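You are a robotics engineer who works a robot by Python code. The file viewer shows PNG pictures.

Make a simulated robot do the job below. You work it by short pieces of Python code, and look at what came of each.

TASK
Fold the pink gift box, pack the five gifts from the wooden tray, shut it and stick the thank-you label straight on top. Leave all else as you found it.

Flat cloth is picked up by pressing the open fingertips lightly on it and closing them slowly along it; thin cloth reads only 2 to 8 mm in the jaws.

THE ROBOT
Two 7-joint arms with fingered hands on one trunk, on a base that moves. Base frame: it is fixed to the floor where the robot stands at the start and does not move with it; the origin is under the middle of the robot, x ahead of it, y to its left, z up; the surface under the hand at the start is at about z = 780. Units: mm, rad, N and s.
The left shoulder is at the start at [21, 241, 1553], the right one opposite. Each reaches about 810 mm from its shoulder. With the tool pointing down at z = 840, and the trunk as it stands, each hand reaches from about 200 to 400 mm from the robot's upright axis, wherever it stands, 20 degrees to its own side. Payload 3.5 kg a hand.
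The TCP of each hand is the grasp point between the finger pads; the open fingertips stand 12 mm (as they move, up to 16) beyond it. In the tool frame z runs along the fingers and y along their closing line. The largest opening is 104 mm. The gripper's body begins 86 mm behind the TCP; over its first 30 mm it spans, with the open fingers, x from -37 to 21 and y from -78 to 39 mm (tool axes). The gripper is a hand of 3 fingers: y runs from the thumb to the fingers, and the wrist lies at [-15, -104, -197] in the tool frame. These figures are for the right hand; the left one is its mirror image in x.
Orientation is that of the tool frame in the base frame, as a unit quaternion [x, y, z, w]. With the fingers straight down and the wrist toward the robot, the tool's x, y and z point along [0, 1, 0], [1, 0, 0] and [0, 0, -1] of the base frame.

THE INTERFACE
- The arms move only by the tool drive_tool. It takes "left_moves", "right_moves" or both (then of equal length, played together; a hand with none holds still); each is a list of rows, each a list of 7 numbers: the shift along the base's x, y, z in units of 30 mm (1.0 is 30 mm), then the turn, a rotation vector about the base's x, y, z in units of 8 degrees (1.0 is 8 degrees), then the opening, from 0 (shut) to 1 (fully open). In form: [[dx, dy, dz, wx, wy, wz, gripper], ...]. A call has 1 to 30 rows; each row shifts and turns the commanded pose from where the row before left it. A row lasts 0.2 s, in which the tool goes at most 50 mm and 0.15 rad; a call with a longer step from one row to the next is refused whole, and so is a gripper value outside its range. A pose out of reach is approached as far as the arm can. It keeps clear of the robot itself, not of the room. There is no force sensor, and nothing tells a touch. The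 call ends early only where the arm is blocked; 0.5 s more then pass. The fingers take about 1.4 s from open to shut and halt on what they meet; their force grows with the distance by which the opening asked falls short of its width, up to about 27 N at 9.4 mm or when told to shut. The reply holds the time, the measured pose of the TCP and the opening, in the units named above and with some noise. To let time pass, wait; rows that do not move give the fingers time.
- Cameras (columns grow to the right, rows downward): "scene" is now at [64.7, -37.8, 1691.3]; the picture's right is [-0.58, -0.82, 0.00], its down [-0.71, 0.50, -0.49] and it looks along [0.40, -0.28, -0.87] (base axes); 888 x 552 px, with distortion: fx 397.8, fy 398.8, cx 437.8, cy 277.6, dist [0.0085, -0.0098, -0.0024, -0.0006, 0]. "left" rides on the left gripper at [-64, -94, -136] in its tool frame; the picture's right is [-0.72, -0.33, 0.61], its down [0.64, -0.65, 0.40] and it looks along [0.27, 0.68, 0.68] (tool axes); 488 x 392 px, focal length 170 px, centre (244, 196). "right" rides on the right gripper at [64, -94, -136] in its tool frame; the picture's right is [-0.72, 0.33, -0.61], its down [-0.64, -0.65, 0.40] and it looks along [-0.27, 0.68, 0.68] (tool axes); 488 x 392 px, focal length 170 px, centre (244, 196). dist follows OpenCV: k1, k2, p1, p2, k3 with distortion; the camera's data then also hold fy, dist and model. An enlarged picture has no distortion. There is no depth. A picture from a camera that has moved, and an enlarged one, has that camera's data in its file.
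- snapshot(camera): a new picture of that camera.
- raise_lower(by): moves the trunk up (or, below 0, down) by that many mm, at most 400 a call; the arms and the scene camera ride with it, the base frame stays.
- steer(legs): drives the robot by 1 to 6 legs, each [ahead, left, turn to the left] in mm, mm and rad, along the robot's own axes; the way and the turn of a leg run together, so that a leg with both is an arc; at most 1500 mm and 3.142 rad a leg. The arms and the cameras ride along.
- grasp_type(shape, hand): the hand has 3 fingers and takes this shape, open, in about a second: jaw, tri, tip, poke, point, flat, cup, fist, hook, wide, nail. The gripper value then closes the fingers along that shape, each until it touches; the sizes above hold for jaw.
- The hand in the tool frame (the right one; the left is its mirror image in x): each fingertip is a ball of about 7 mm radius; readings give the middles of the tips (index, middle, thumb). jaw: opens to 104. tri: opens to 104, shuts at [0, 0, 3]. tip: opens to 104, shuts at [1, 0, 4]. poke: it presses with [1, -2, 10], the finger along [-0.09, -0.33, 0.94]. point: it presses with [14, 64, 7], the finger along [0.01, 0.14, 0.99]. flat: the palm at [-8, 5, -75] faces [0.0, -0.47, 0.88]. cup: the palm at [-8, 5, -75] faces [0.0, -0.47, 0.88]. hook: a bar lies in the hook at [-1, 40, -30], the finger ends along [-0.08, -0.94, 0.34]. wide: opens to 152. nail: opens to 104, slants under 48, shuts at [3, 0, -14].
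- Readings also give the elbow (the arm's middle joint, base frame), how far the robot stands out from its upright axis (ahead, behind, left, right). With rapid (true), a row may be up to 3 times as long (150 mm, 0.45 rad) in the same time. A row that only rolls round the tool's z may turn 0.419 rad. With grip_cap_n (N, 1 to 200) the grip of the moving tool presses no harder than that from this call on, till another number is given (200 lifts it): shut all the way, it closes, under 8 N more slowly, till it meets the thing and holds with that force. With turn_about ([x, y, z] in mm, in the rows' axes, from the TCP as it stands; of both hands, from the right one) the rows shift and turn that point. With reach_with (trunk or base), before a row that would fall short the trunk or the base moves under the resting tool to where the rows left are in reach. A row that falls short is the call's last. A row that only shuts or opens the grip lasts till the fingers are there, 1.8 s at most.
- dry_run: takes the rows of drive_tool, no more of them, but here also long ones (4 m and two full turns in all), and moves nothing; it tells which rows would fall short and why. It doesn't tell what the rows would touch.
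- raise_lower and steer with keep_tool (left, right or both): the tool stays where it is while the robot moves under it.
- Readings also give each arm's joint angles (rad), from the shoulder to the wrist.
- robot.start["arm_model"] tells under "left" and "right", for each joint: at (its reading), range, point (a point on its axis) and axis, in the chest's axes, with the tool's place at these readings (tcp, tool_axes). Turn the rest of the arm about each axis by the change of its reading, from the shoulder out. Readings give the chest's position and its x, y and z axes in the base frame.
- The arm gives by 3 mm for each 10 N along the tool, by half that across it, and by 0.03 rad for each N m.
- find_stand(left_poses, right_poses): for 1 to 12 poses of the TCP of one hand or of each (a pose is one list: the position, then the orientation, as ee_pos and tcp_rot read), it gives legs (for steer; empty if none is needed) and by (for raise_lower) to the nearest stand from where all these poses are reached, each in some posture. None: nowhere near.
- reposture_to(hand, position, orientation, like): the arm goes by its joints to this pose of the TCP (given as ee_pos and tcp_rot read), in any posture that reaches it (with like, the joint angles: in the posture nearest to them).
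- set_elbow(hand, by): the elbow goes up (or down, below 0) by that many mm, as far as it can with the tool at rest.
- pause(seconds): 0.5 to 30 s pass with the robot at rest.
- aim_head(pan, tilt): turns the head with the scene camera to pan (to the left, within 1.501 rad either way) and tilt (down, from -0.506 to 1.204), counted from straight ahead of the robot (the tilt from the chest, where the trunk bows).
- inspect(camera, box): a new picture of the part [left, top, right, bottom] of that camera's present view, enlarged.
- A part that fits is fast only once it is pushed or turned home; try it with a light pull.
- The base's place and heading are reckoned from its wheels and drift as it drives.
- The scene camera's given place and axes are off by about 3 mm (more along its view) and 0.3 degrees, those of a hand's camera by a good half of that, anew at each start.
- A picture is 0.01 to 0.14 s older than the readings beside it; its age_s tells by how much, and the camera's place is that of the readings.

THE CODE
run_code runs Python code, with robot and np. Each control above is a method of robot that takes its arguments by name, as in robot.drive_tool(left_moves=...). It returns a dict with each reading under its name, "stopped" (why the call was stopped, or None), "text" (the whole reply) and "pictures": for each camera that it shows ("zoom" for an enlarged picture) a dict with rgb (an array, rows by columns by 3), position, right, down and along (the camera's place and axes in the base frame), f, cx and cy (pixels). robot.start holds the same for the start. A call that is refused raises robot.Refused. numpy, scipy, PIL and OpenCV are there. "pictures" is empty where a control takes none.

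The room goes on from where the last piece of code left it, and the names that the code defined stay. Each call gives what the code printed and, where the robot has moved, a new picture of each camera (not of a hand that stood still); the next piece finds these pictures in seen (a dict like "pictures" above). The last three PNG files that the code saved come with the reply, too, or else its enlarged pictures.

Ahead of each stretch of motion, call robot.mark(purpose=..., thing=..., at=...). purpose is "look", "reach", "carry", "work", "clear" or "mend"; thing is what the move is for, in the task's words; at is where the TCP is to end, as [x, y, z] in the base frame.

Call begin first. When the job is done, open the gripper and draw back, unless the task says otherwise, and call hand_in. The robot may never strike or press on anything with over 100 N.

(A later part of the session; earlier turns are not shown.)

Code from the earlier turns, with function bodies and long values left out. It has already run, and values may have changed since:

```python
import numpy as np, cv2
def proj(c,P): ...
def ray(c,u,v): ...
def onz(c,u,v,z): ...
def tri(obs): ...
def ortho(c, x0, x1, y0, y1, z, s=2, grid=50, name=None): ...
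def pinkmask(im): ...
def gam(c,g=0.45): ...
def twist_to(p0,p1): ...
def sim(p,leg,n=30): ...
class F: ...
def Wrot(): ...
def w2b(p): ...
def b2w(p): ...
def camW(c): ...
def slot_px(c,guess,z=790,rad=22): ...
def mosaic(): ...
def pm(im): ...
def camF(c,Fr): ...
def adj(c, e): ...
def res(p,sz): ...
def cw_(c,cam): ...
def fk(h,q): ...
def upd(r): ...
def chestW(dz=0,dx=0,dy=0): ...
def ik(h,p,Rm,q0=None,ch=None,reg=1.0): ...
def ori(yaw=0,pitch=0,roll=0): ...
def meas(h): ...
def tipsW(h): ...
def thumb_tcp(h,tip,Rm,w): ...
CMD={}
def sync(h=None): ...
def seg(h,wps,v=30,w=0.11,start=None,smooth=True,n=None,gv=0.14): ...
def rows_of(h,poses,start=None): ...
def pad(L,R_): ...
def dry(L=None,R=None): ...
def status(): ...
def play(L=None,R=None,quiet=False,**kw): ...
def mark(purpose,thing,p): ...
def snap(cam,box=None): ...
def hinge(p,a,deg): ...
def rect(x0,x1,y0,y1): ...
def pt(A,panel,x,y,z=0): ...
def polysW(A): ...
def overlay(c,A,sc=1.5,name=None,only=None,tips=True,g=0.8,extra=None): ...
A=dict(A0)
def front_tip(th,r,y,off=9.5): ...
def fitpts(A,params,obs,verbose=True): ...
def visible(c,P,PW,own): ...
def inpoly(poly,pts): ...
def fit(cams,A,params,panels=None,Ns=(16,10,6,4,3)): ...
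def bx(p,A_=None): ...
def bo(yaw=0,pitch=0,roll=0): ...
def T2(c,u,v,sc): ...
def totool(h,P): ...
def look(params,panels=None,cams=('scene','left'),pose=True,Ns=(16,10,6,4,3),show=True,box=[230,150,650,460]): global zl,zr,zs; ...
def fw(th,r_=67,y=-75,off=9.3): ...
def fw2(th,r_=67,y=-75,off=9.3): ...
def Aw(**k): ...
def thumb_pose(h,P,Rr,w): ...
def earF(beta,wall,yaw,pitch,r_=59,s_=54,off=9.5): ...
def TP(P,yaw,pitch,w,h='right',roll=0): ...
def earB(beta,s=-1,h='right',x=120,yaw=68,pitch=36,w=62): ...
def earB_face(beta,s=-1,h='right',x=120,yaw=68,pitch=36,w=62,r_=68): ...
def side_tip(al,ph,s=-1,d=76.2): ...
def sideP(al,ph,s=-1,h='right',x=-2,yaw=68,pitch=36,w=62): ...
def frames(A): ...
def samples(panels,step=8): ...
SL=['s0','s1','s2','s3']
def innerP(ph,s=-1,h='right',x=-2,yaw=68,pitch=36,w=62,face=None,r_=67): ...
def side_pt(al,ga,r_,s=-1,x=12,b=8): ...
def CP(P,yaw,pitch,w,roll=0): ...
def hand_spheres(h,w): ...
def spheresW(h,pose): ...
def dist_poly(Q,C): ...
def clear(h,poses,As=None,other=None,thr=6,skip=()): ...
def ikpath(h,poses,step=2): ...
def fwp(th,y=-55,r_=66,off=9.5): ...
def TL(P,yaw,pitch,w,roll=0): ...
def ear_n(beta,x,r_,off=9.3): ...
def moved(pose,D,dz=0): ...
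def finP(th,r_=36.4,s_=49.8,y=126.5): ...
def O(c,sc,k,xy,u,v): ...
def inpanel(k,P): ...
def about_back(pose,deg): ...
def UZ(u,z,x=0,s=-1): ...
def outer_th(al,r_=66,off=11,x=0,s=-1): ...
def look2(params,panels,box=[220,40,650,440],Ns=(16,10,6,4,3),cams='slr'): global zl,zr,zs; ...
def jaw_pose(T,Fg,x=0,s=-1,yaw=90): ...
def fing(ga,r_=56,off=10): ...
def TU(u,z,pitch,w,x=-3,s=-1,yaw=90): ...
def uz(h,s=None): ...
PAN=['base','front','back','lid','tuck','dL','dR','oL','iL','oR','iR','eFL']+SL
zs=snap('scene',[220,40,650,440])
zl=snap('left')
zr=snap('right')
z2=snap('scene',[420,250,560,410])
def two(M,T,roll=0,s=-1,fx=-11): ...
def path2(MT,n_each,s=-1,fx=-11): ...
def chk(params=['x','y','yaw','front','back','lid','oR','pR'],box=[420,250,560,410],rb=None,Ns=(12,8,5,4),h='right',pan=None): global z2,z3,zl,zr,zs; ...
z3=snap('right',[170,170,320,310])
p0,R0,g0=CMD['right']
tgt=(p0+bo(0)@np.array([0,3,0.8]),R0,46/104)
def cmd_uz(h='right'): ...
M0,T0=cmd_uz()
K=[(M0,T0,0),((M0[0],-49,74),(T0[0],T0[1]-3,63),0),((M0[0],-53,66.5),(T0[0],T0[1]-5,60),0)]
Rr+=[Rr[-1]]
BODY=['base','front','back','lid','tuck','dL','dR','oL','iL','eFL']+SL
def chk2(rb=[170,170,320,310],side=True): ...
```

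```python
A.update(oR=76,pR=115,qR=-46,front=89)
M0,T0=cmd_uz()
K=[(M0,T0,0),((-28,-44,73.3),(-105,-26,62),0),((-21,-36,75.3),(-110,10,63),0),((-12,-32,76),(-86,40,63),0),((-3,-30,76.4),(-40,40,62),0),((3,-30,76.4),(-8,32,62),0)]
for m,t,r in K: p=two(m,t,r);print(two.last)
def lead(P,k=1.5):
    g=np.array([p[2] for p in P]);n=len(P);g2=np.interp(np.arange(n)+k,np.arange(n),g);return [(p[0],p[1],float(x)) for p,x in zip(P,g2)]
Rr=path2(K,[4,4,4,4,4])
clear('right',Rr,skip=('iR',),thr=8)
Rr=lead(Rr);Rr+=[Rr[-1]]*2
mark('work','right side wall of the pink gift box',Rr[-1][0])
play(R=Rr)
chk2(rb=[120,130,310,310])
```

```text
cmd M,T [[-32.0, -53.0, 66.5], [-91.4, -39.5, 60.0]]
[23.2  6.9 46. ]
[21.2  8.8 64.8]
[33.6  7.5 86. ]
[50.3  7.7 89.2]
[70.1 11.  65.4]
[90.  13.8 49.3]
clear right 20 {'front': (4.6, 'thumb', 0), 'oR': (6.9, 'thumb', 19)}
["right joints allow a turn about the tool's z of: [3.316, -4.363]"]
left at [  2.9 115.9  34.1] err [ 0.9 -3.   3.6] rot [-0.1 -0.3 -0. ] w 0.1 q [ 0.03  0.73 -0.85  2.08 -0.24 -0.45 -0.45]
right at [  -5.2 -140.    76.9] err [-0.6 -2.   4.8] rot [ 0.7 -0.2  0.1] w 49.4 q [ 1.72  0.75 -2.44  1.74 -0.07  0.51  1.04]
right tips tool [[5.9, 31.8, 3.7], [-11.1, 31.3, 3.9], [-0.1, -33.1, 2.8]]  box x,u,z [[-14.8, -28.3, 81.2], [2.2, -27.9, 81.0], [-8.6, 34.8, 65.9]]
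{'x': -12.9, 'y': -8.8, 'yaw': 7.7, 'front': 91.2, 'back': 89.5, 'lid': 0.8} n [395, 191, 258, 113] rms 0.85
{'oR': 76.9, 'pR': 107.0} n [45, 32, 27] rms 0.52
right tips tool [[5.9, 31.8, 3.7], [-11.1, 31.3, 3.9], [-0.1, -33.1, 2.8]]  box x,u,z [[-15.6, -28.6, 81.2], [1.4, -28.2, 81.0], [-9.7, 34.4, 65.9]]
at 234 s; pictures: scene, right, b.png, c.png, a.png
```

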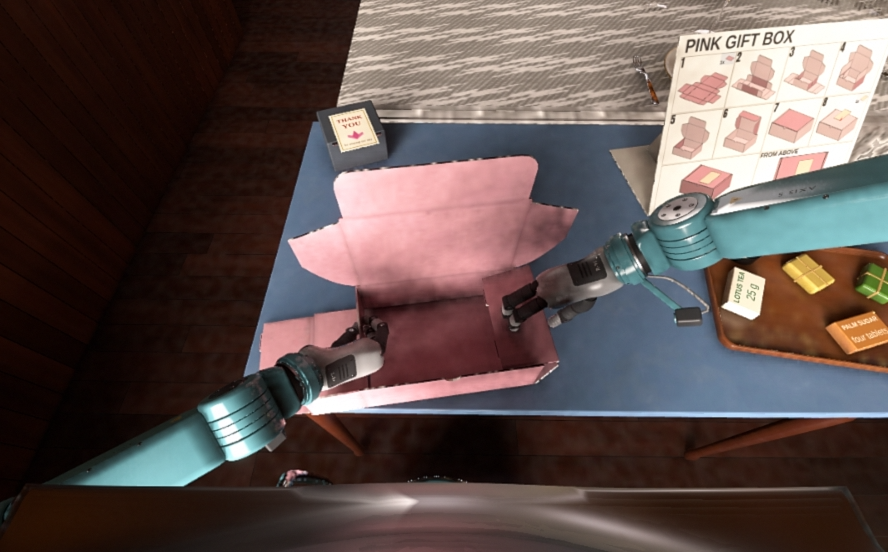

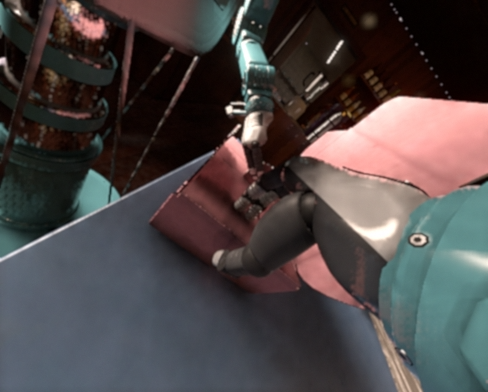

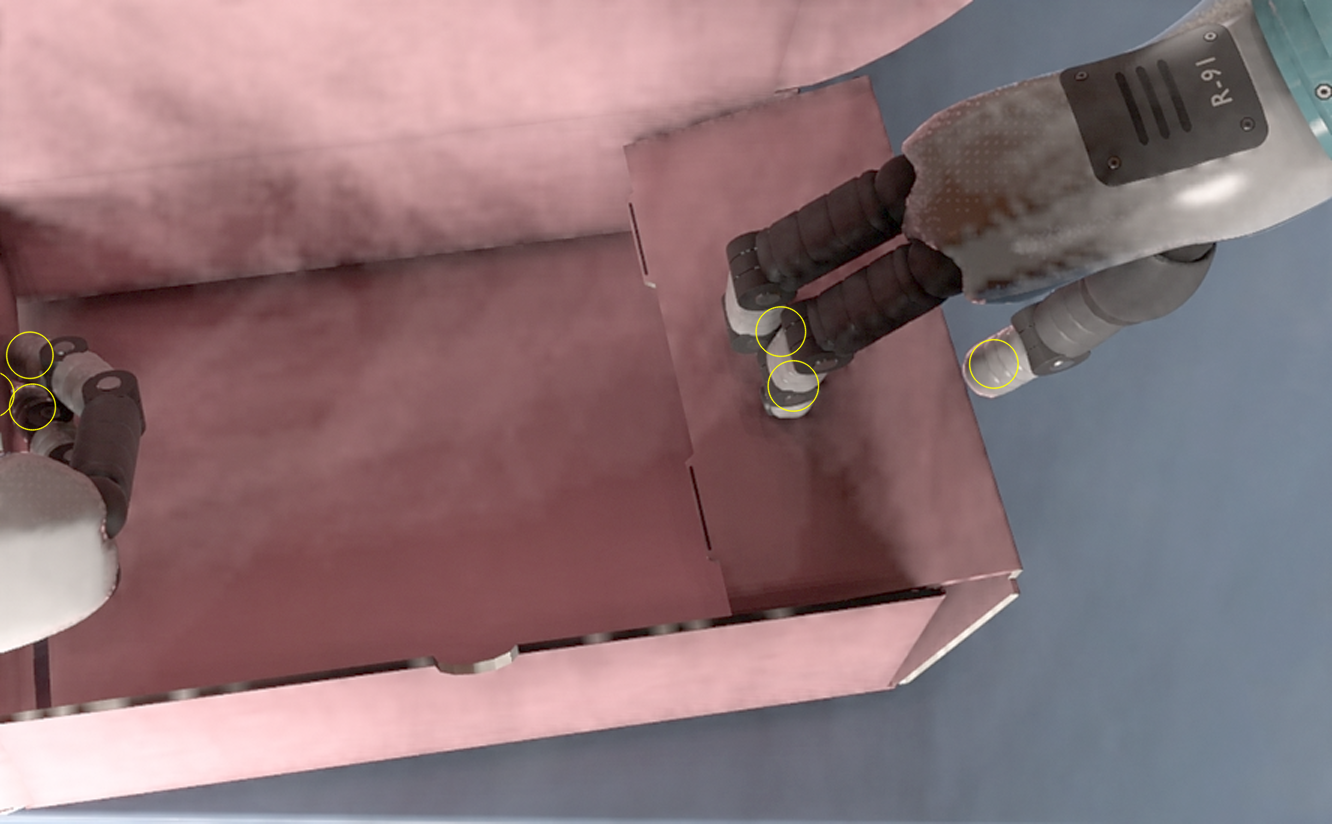

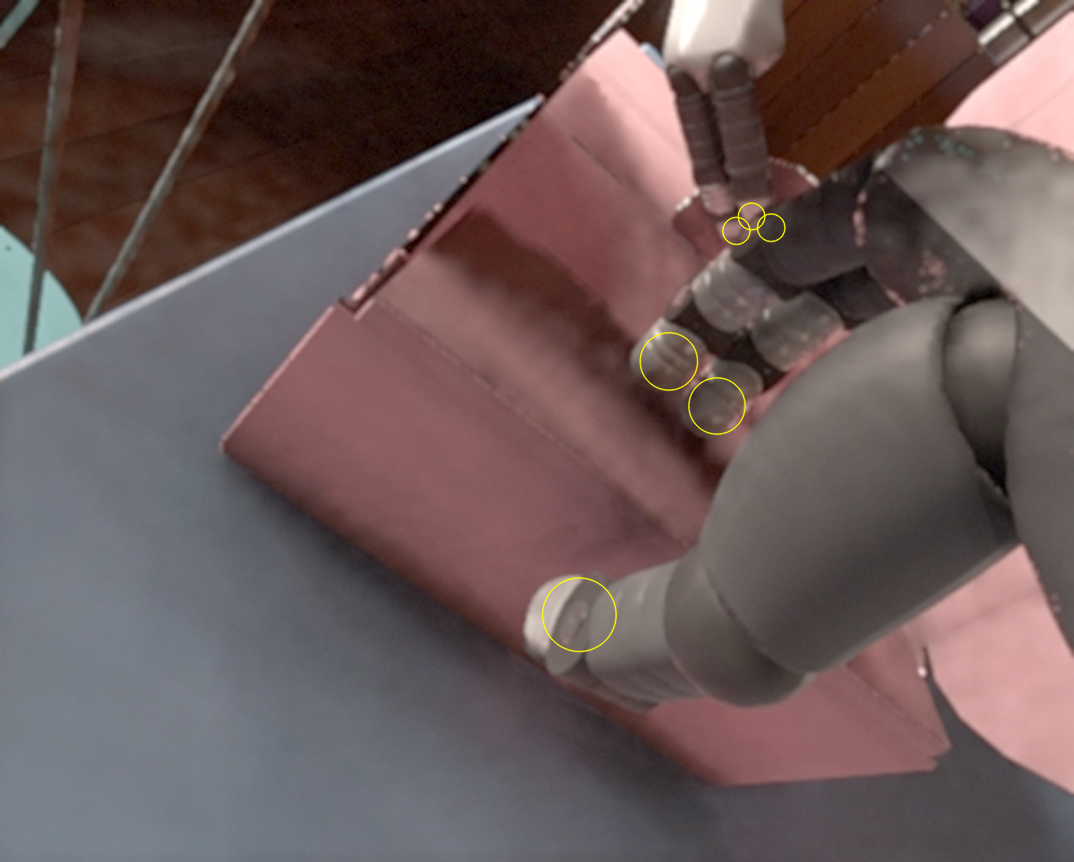

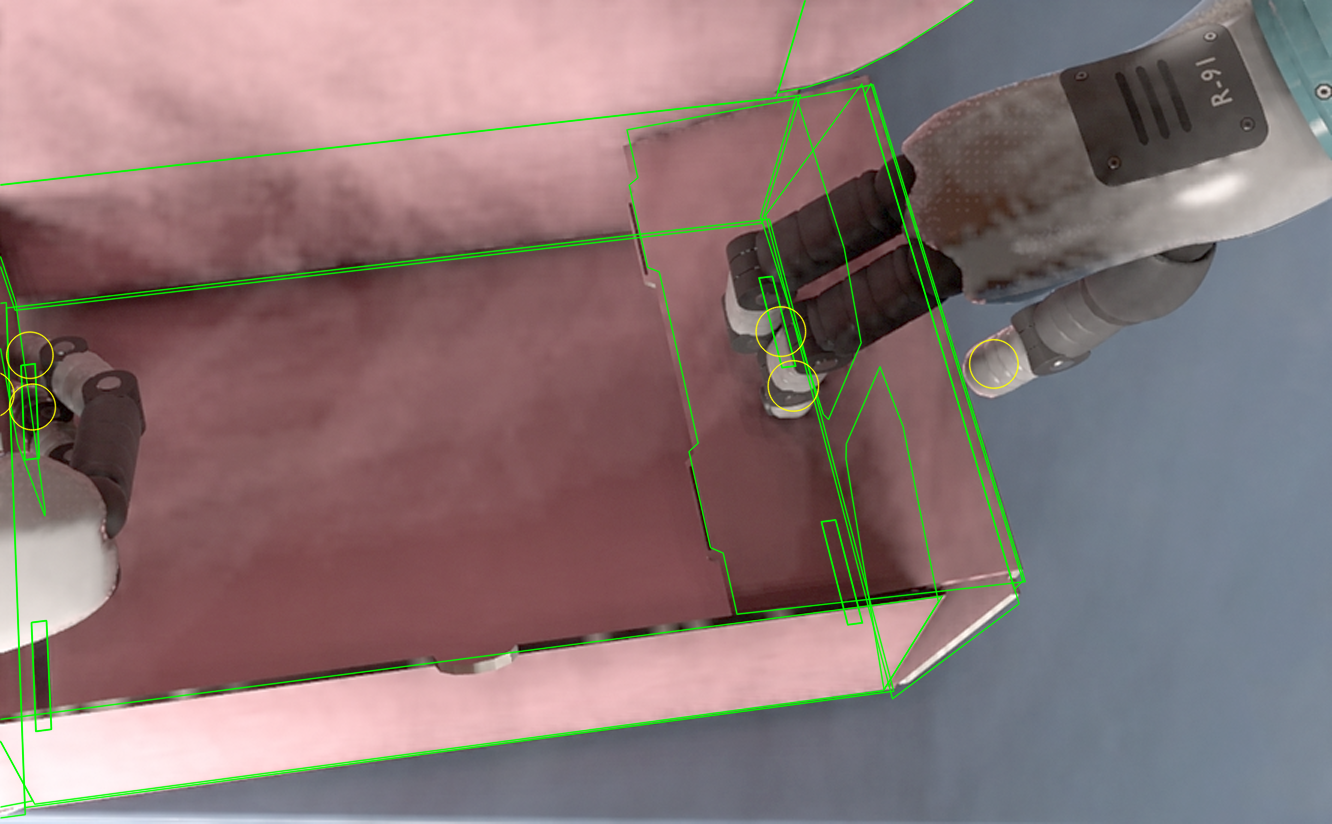

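```python
def jp(T,F,x=-6,s=-1): return jaw_pose((T[0]-2.5,T[1]-1.5),(F[0]-1.7,F[1]-2.0),x,s)
wps=[jp((24.5,65),(-28.4,81.1)),jp((18.4,62),(-35.4,74.6)),jp((13.4,56),(-39.4,63.7))]
for w_ in wps: print(w_[0].round(1),round(w_[2]*104,1))
Rr=seg('right',wps[:1],n=3);Rr+=[Rr[-1]];Rr+=seg('right',wps[1:],n=7,start=Rr[-1]);Rr=lead(Rr,1);Rr+=[Rr[-1]]
mark('work','right side wall of the pink gift box',Rr[-1][0])
play(R=Rr)
A.update(oR=85,pR=130,qR=-46)
chk2(rb=[120,130,310,310])
```

```text
[  -2.3 -133.    73.2] 39.9
[  -3.2 -126.4   68.5] 39.9
[  -3.8 -121.7   60.1] 38.0
["right joints allow a turn about the tool's z of: [3.316, -4.538]"]
left at [  3.1 115.8  34.2] err [ 1.1 -3.1  3.7] rot [-0.1 -0.3 -0. ] w 0.1 q [ 0.03  0.73 -0.85  2.07 -0.24 -0.45 -0.45]
right at [  -3.9 -123.3   61.7] err [-0.1 -1.5  1.6] rot [ 0.2 -0.2  0. ] w 34.6 q [ 1.71  0.66 -2.42  1.75 -0.29  0.39  1.29]
right tips tool [[5.8, 23.6, 4.2], [-10.6, 24.6, 4.1], [-0.1, -24.0, 2.8]]  box x,u,z [[-12.1, -37.3, 60.8], [4.3, -38.3, 61.1], [-6.2, 10.0, 55.6]]
{'x': -11.4, 'y': -8.7, 'yaw': 7.9, 'front': 83.7, 'back': 90.1, 'lid': 0.1} n [409, 205, 221, 128] rms 0.7
{'oR': 88.1, 'pR': 131.4} n [39, 47, 35] rms 0.5
right tips tool [[5.8, 23.6, 4.2], [-10.6, 24.6, 4.1], [-0.1, -24.0, 2.8]]  box x,u,z [[-14.1, -37.4, 60.8], [2.3, -38.4, 61.1], [-8.3, 9.9, 55.6]]
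at 237 s; pictures: scene, right, b.png, c.png, a.png
```

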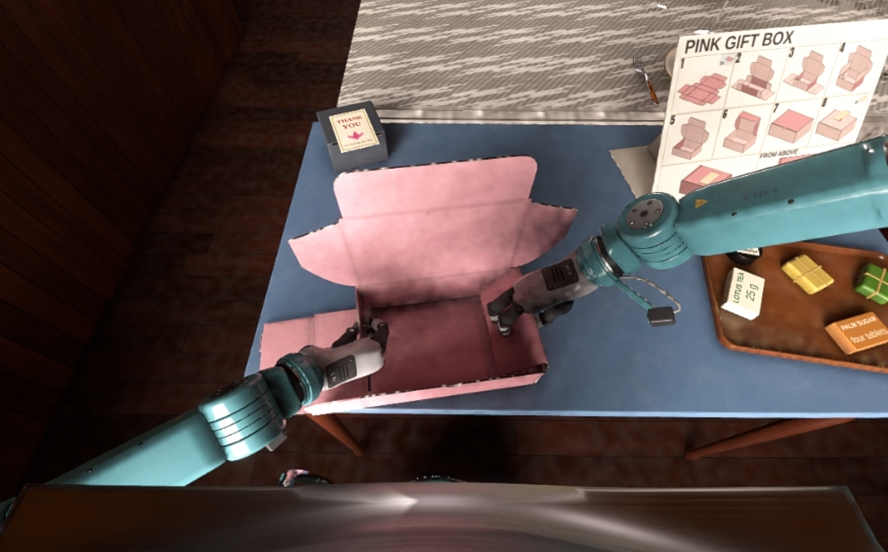

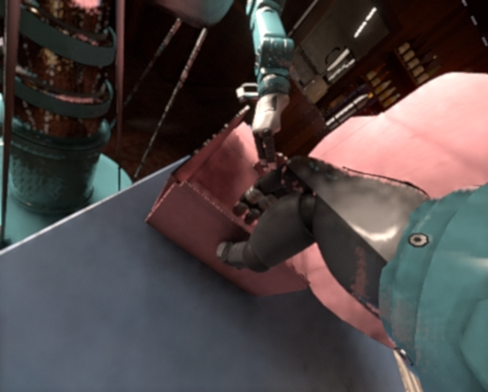

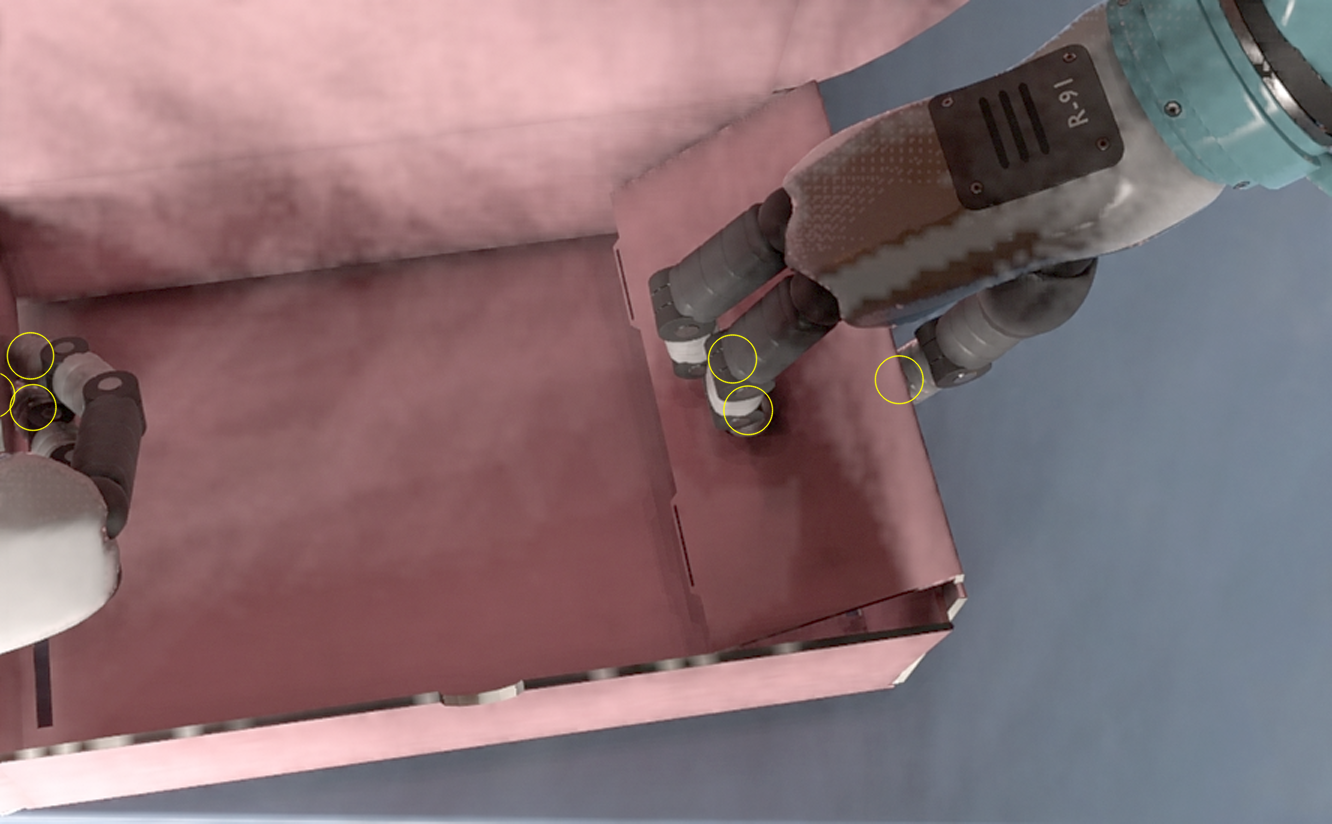

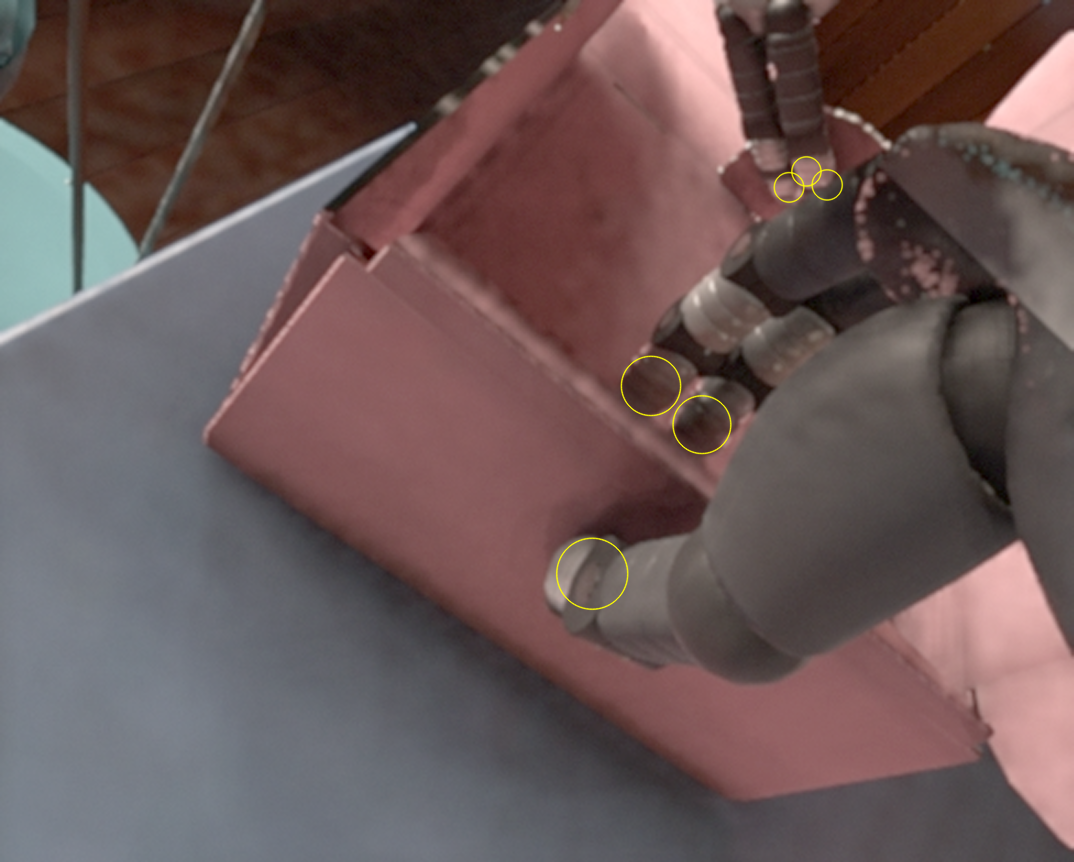

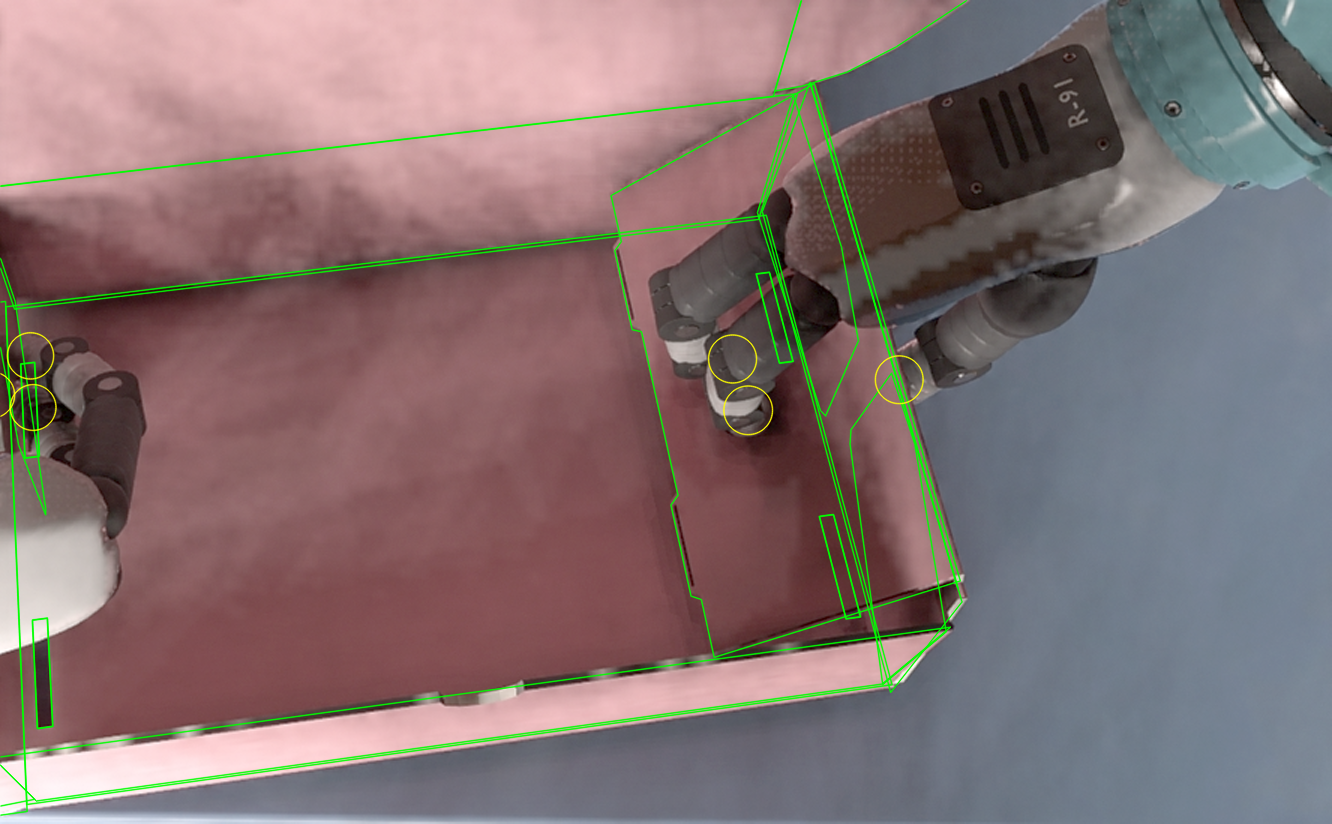

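```python
wps=[jaw_pose((17,57),(-35,66),-8),jaw_pose((24,61),(-32,74),-8)]
for w_ in wps: print(w_[0].round(1),round(w_[2]*104,1))
Rr=lead(seg('right',wps,n=5),1);Rr+=[Rr[-1]]*2
mark('mend','right side wall of the pink gift box',Rr[-1][0])
play(R=Rr)
A.update(oR=81,pR=120,qR=-46)
chk2(rb=[120,130,310,310])
```

```text
[  -2.9 -127.9   63.5] 38.3
[  -2.2 -133.    69.5] 43.0
["right joints allow a turn about the tool's z of: [3.316, -4.363]"]
left at [  3.1 115.9  34.1] err [ 1.1 -3.   3.6] rot [-0.2 -0.3 -0. ] w 0.1 q [ 0.03  0.73 -0.85  2.08 -0.24 -0.45 -0.45]
right at [  -1.6 -133.2   70.3] err [ 0.6 -0.2  0.8] rot [-0.  -0.7 -0.3] w 43.5 q [ 1.63  0.78 -2.3   1.73 -0.33  0.5   1.26]
right tips tool [[6.0, 29.1, 3.7], [-10.7, 29.6, 4.1], [-0.4, -29.1, 2.8]]  box x,u,z [[-13.3, -32.5, 73.1], [3.4, -33.0, 73.1], [-7.1, 24.4, 61.1]]
{'x': -11.6, 'y': -8.9, 'yaw': 8.0, 'front': 82.5, 'back': 90.1, 'lid': 0.0} n [415, 200, 263, 129] rms 0.68
{'oR': 84.0, 'pR': 116.2} n [44, 53, 41] rms 0.41
right tips tool [[6.0, 29.1, 3.7], [-10.7, 29.6, 4.1], [-0.4, -29.1, 2.8]]  box x,u,z [[-13.2, -32.8, 73.1], [3.5, -33.2, 73.1], [-7.0, 24.2, 61.1]]
at 238 s; pictures: scene, right, b.png, c.png, a.png
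```

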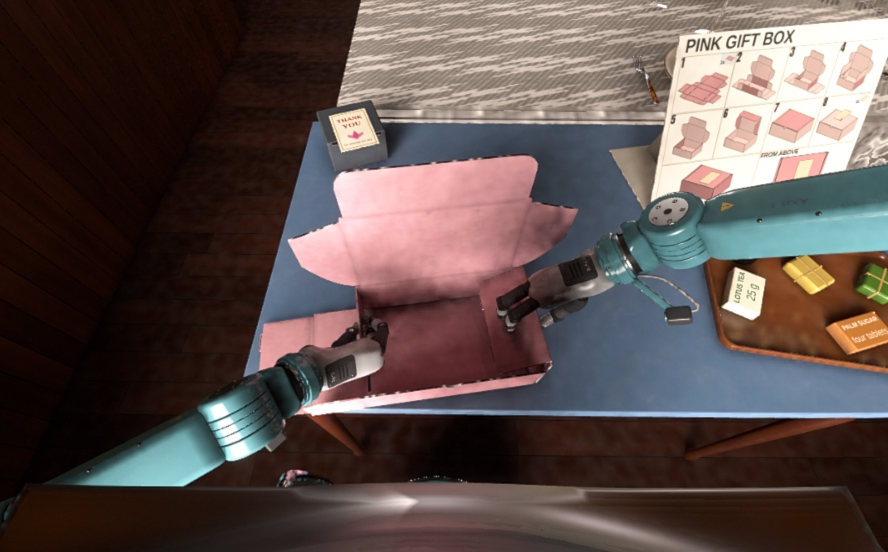

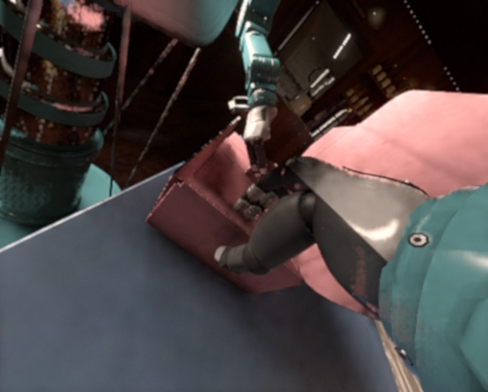

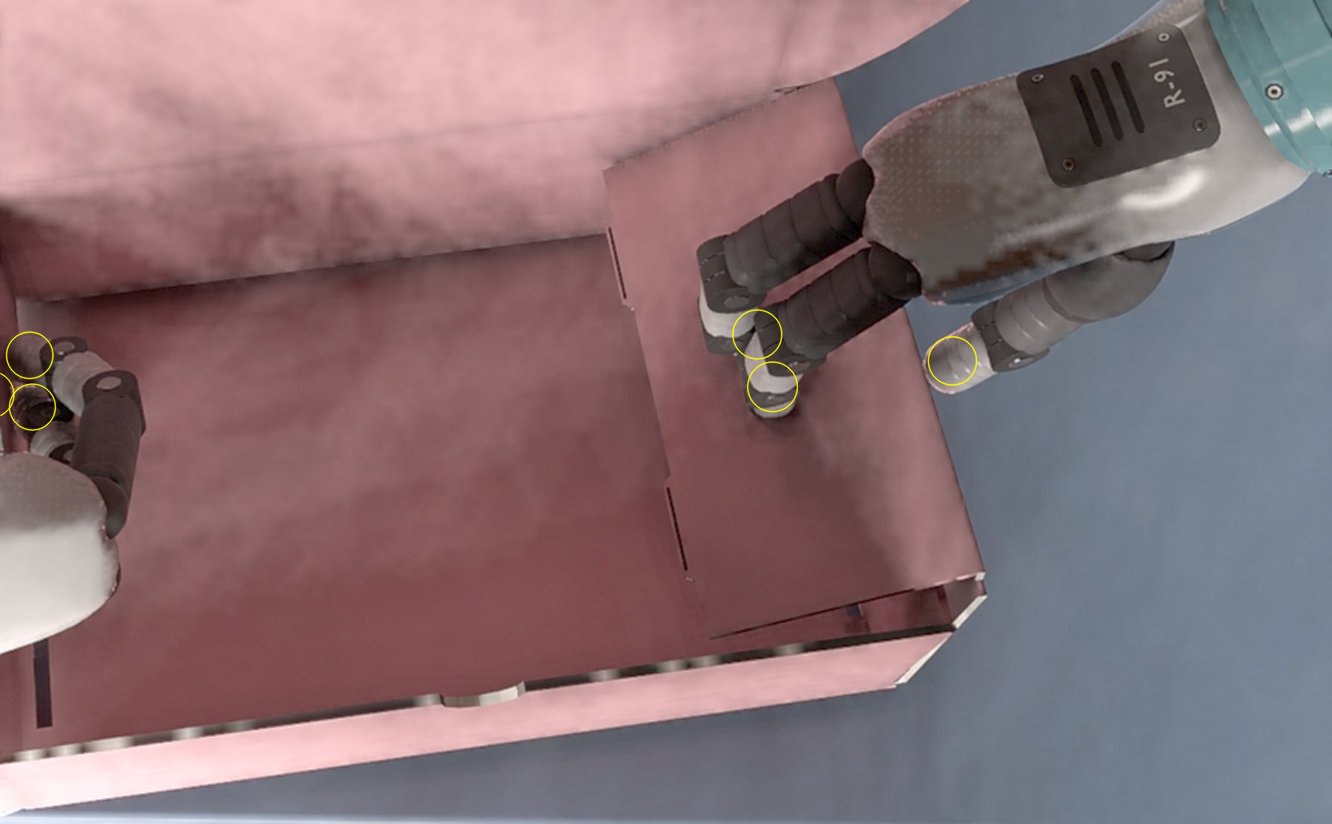

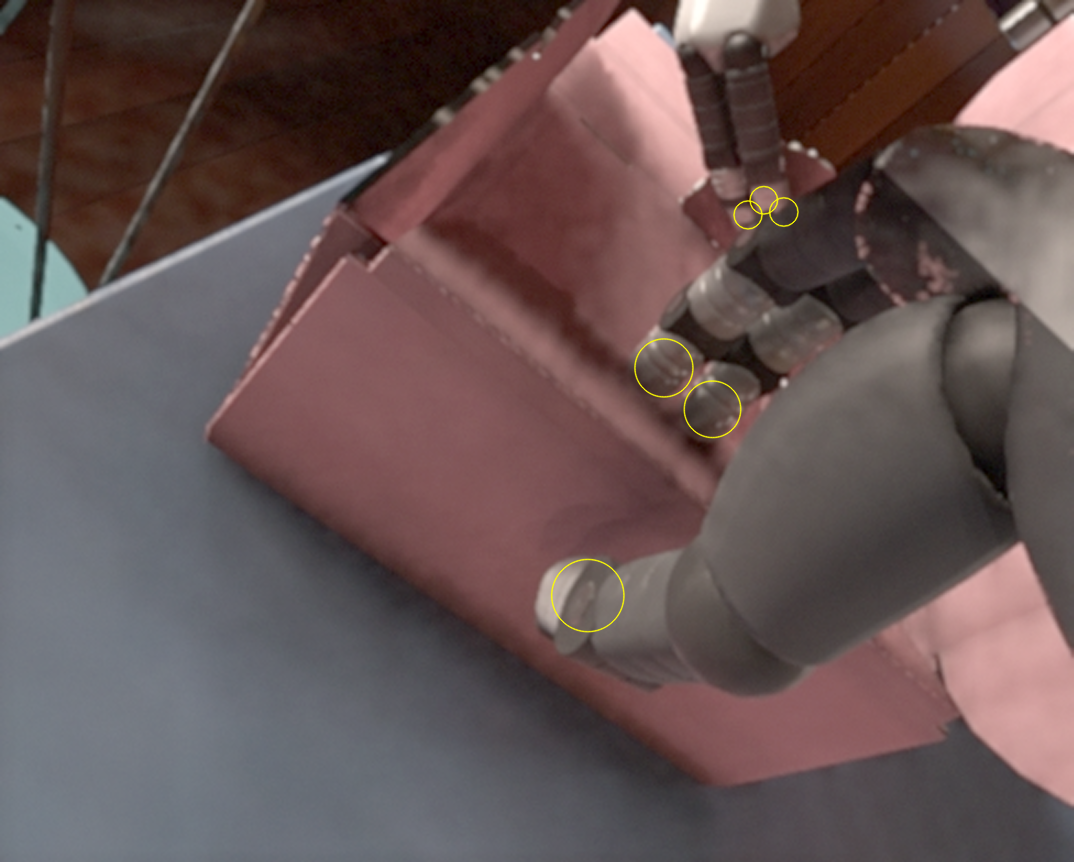

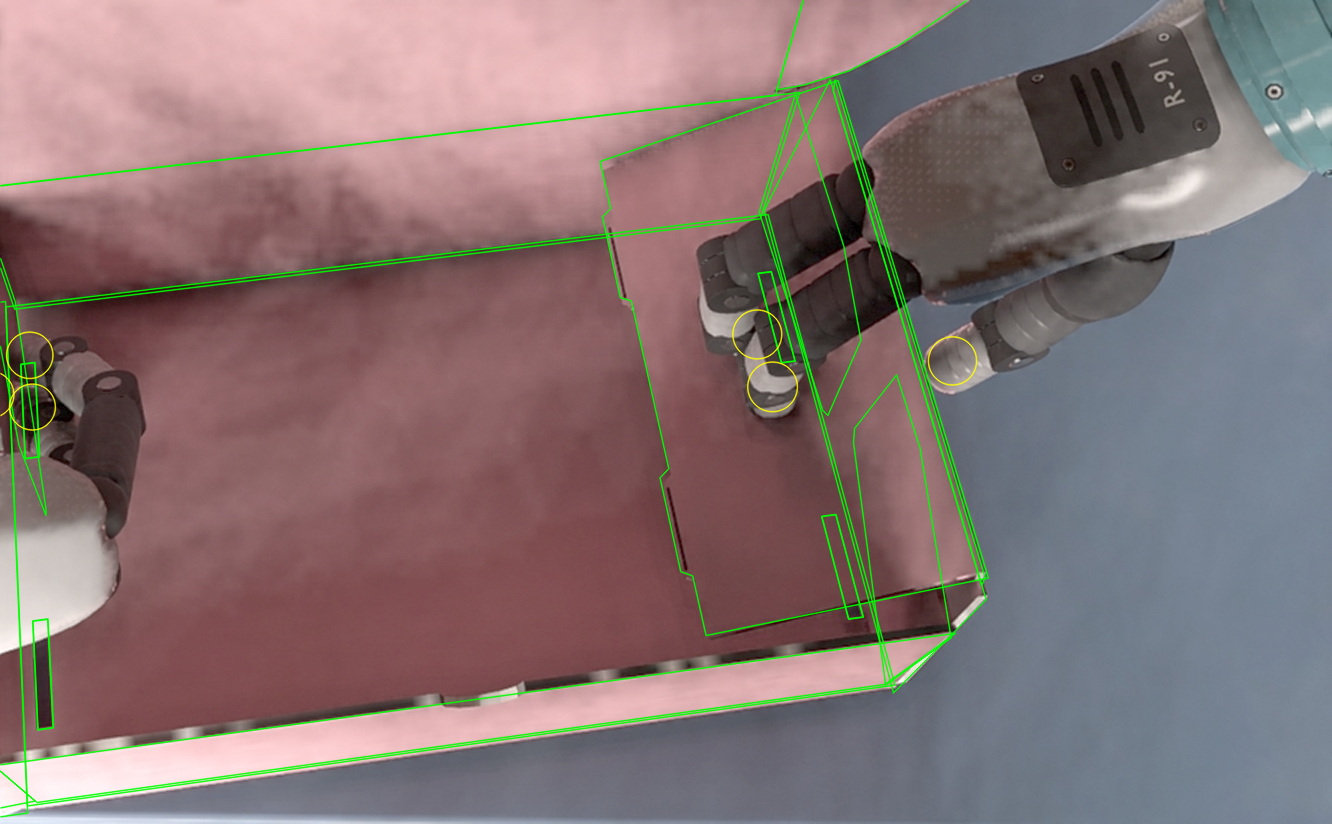

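```python
wps=[jaw_pose((19,56),(-34.5,64),-8),jaw_pose((13,46),(-32,49.5),-8)]
for w_ in wps: print(w_[0].round(1),round(w_[2]*104,1))
Rr=lead(seg('right',wps,n=8),1);Rr+=[Rr[-1]]*2
mark('work','right side wall of the pink gift box',Rr[-1][0])
play(R=Rr)
A.update(oR=88,pR=146,qR=-46)
chk2(rb=[120,130,310,310])
```

```text
[  -2.8 -129.3   62. ] 39.6
[  -3.1 -127.5   49.7] 30.6
["right joints allow a turn about the tool's z of: [3.142, -4.538]"]
left at [  3.2 115.8  34.3] err [ 1.2 -3.1  3.8] rot [-0.1 -0.3 -0. ] w 0.1 q [ 0.03  0.73 -0.85  2.08 -0.24 -0.45 -0.45]
right at [  -4.  -128.1   49.9] err [-1.  -0.6  0.2] rot [ 0.2 -0.2 -0.3] w 27.5 q [ 1.71  0.63 -2.44  1.75 -0.38  0.36  1.39]
right tips tool [[6.6, 21.4, 2.6], [-10.9, 21.4, 2.5], [-0.4, -17.4, 2.7]]  box x,u,z [[-15.5, -30.5, 49.0], [2.0, -30.4, 49.2], [-8.7, 8.2, 45.8]]
{'x': -11.7, 'y': -8.9, 'yaw': 8.1, 'front': 84.8, 'back': 89.5, 'lid': 0.7} n [417, 203, 258, 125] rms 0.68
{'oR': 89.5, 'pR': 150.7} n [32, 24, 25] rms 0.5
right tips tool [[6.6, 21.4, 2.6], [-10.9, 21.4, 2.5], [-0.4, -17.4, 2.7]]  box x,u,z [[-15.7, -30.5, 49.0], [1.8, -30.4, 49.2], [-9.0, 8.2, 45.8]]
at 241 s; pictures: scene, right, b.png, c.png, a.png
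```

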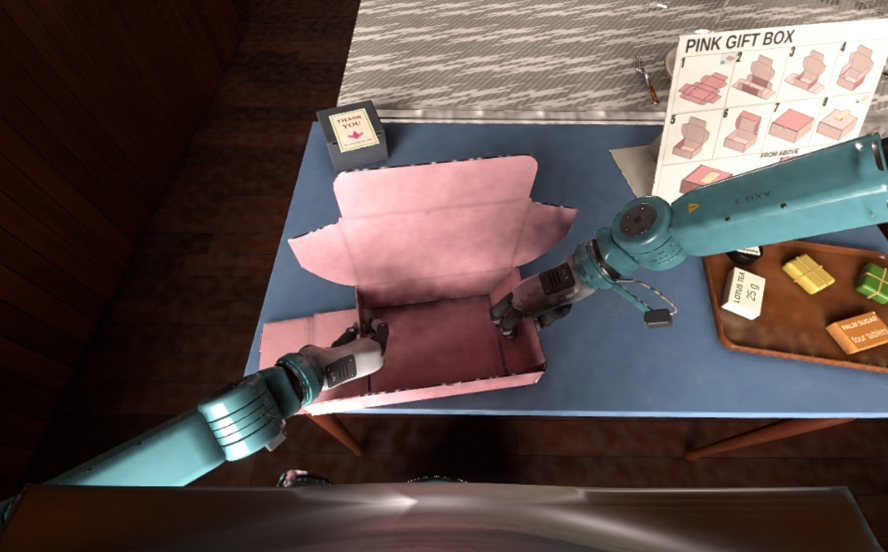

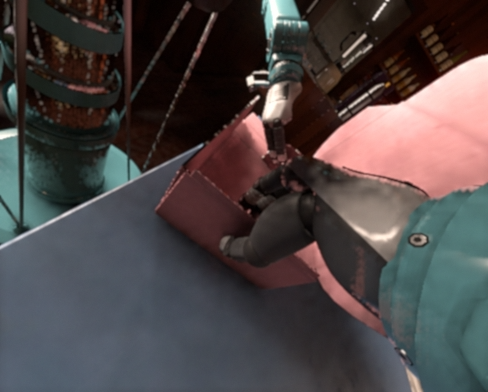

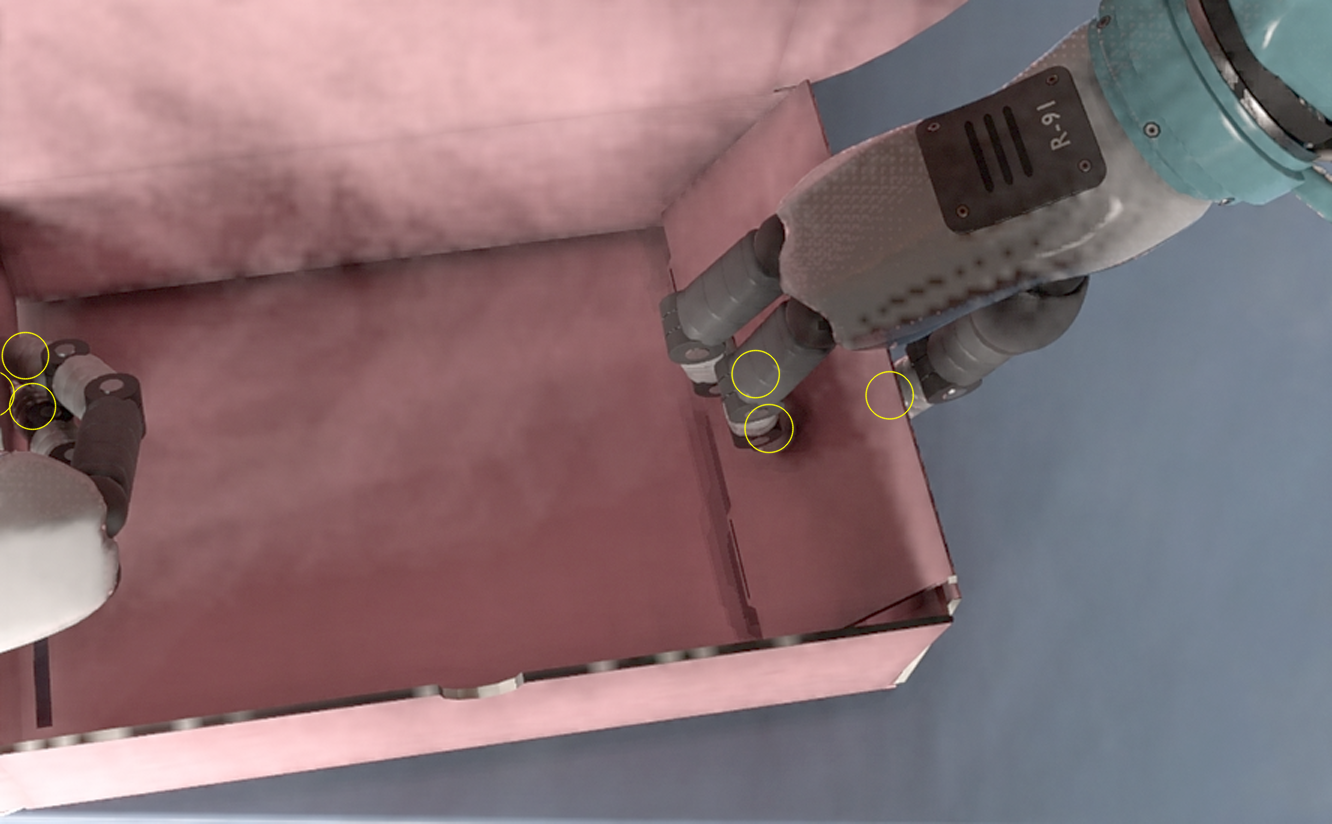

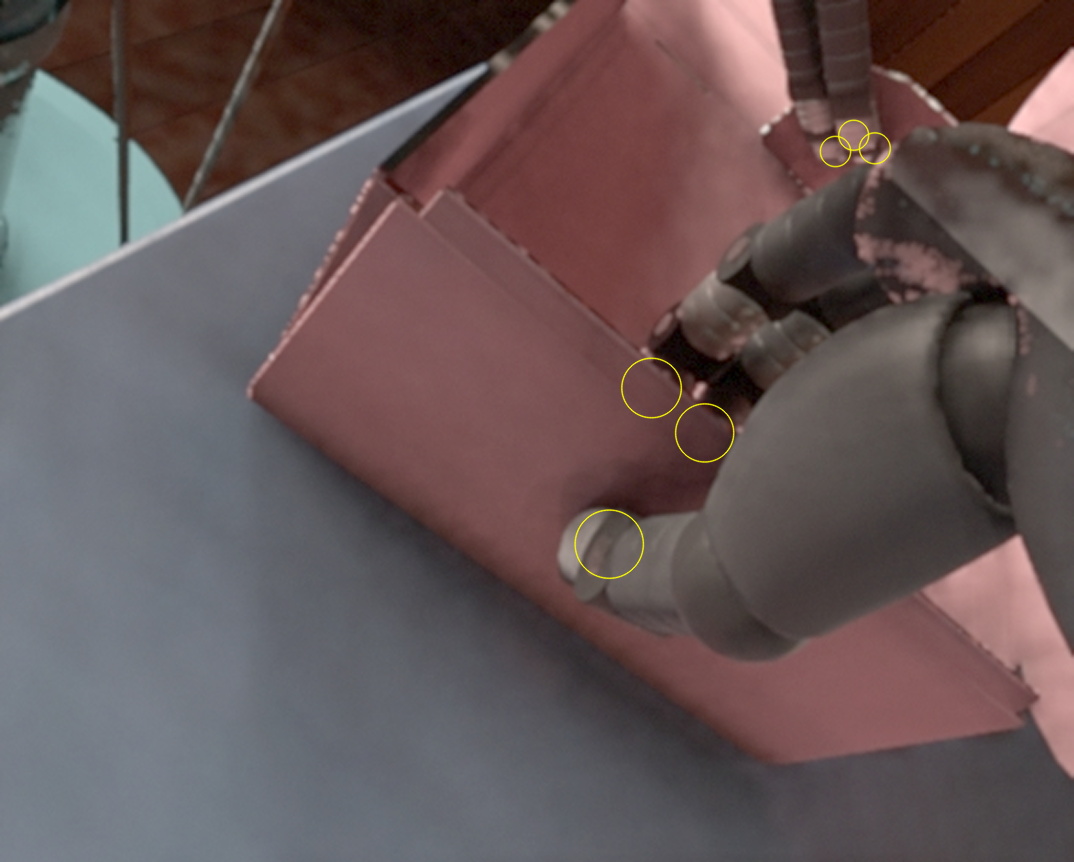

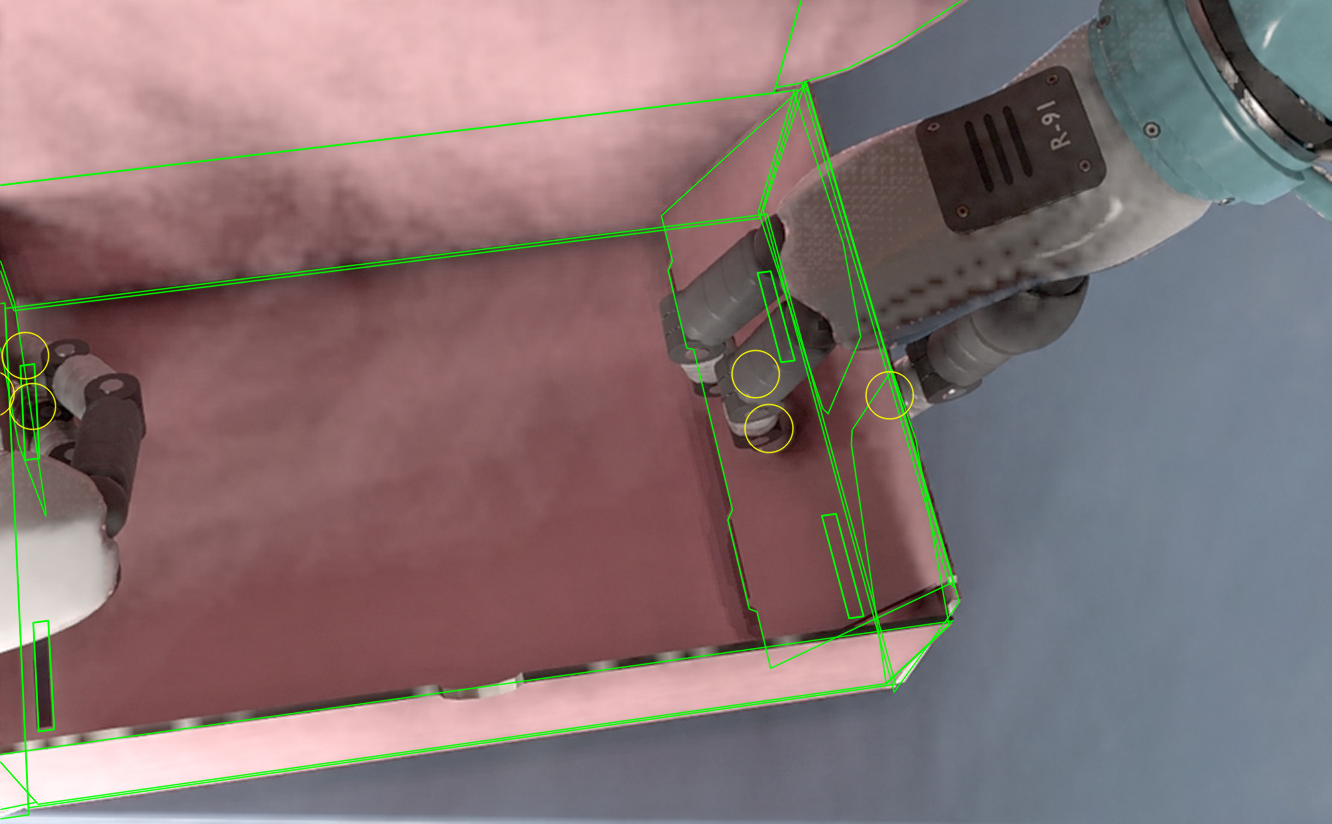

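```python
def pinchpose(u,z,w,x=-8,s=-1,pitch=0,roll=0): return CP(UZ(u,z,x,s),-s*90,pitch,w,roll)
wps=[jaw_pose((10,38),(-23,39),-8),pinchpose(-3.3,33,6),pinchpose(-2.8,31,0)]
for w_ in wps: print(w_[0].round(1),round(w_[2]*104,1))
Rr=seg('right',wps,n=8);Rr+=[Rr[-1]]*4
mark('work','right side wall of the pink gift box',Rr[-1][0])
play(R=Rr)
A.update(oR=90,pR=176,qR=-30)
chk2(rb=[120,130,310,310],side=False)
```

```text
[  -2.4 -130.4   40.5] 18.5
[  -2.  -133.5   33. ] 6.0
[  -1.9 -134.    31. ] 0.0
["right joints allow a turn about the tool's z of: [0.175, -4.538]"]
left at [  3.1 115.9  34.3] err [ 1.1 -3.   3.8] rot [-0.2 -0.4  0. ] w 0.1 q [ 0.03  0.73 -0.85  2.08 -0.24 -0.45 -0.45]
right at [  -2.8 -136.8   37.5] err [-0.9 -2.8  6.5] rot [ 0.2 -0.3 -0.2] w 16.7 q [ 1.74  0.56 -2.51  1.74 -0.39  0.31  1.43]
right tips tool [[5.2, 12.0, 2.6], [-9.8, 13.5, 2.4], [0.2, -8.8, -0.1]]  box x,u,z [[-14.4, -12.2, 34.9], [0.6, -13.6, 35.2], [-9.5, 8.7, 37.6]]
{'x': -11.8, 'y': -8.6, 'yaw': 8.0, 'front': 85.1, 'back': 90.0, 'lid': 0.2} n [414, 197, 265, 115] rms 0.72
right tips tool [[5.2, 12.0, 2.6], [-9.8, 13.5, 2.4], [0.2, -8.8, -0.1]]  box x,u,z [[-14.1, -11.8, 34.9], [0.9, -13.3, 35.2], [-9.1, 9.0, 37.6]]
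at 243 s; pictures: scene, right, b.png, c.png, a.png
```

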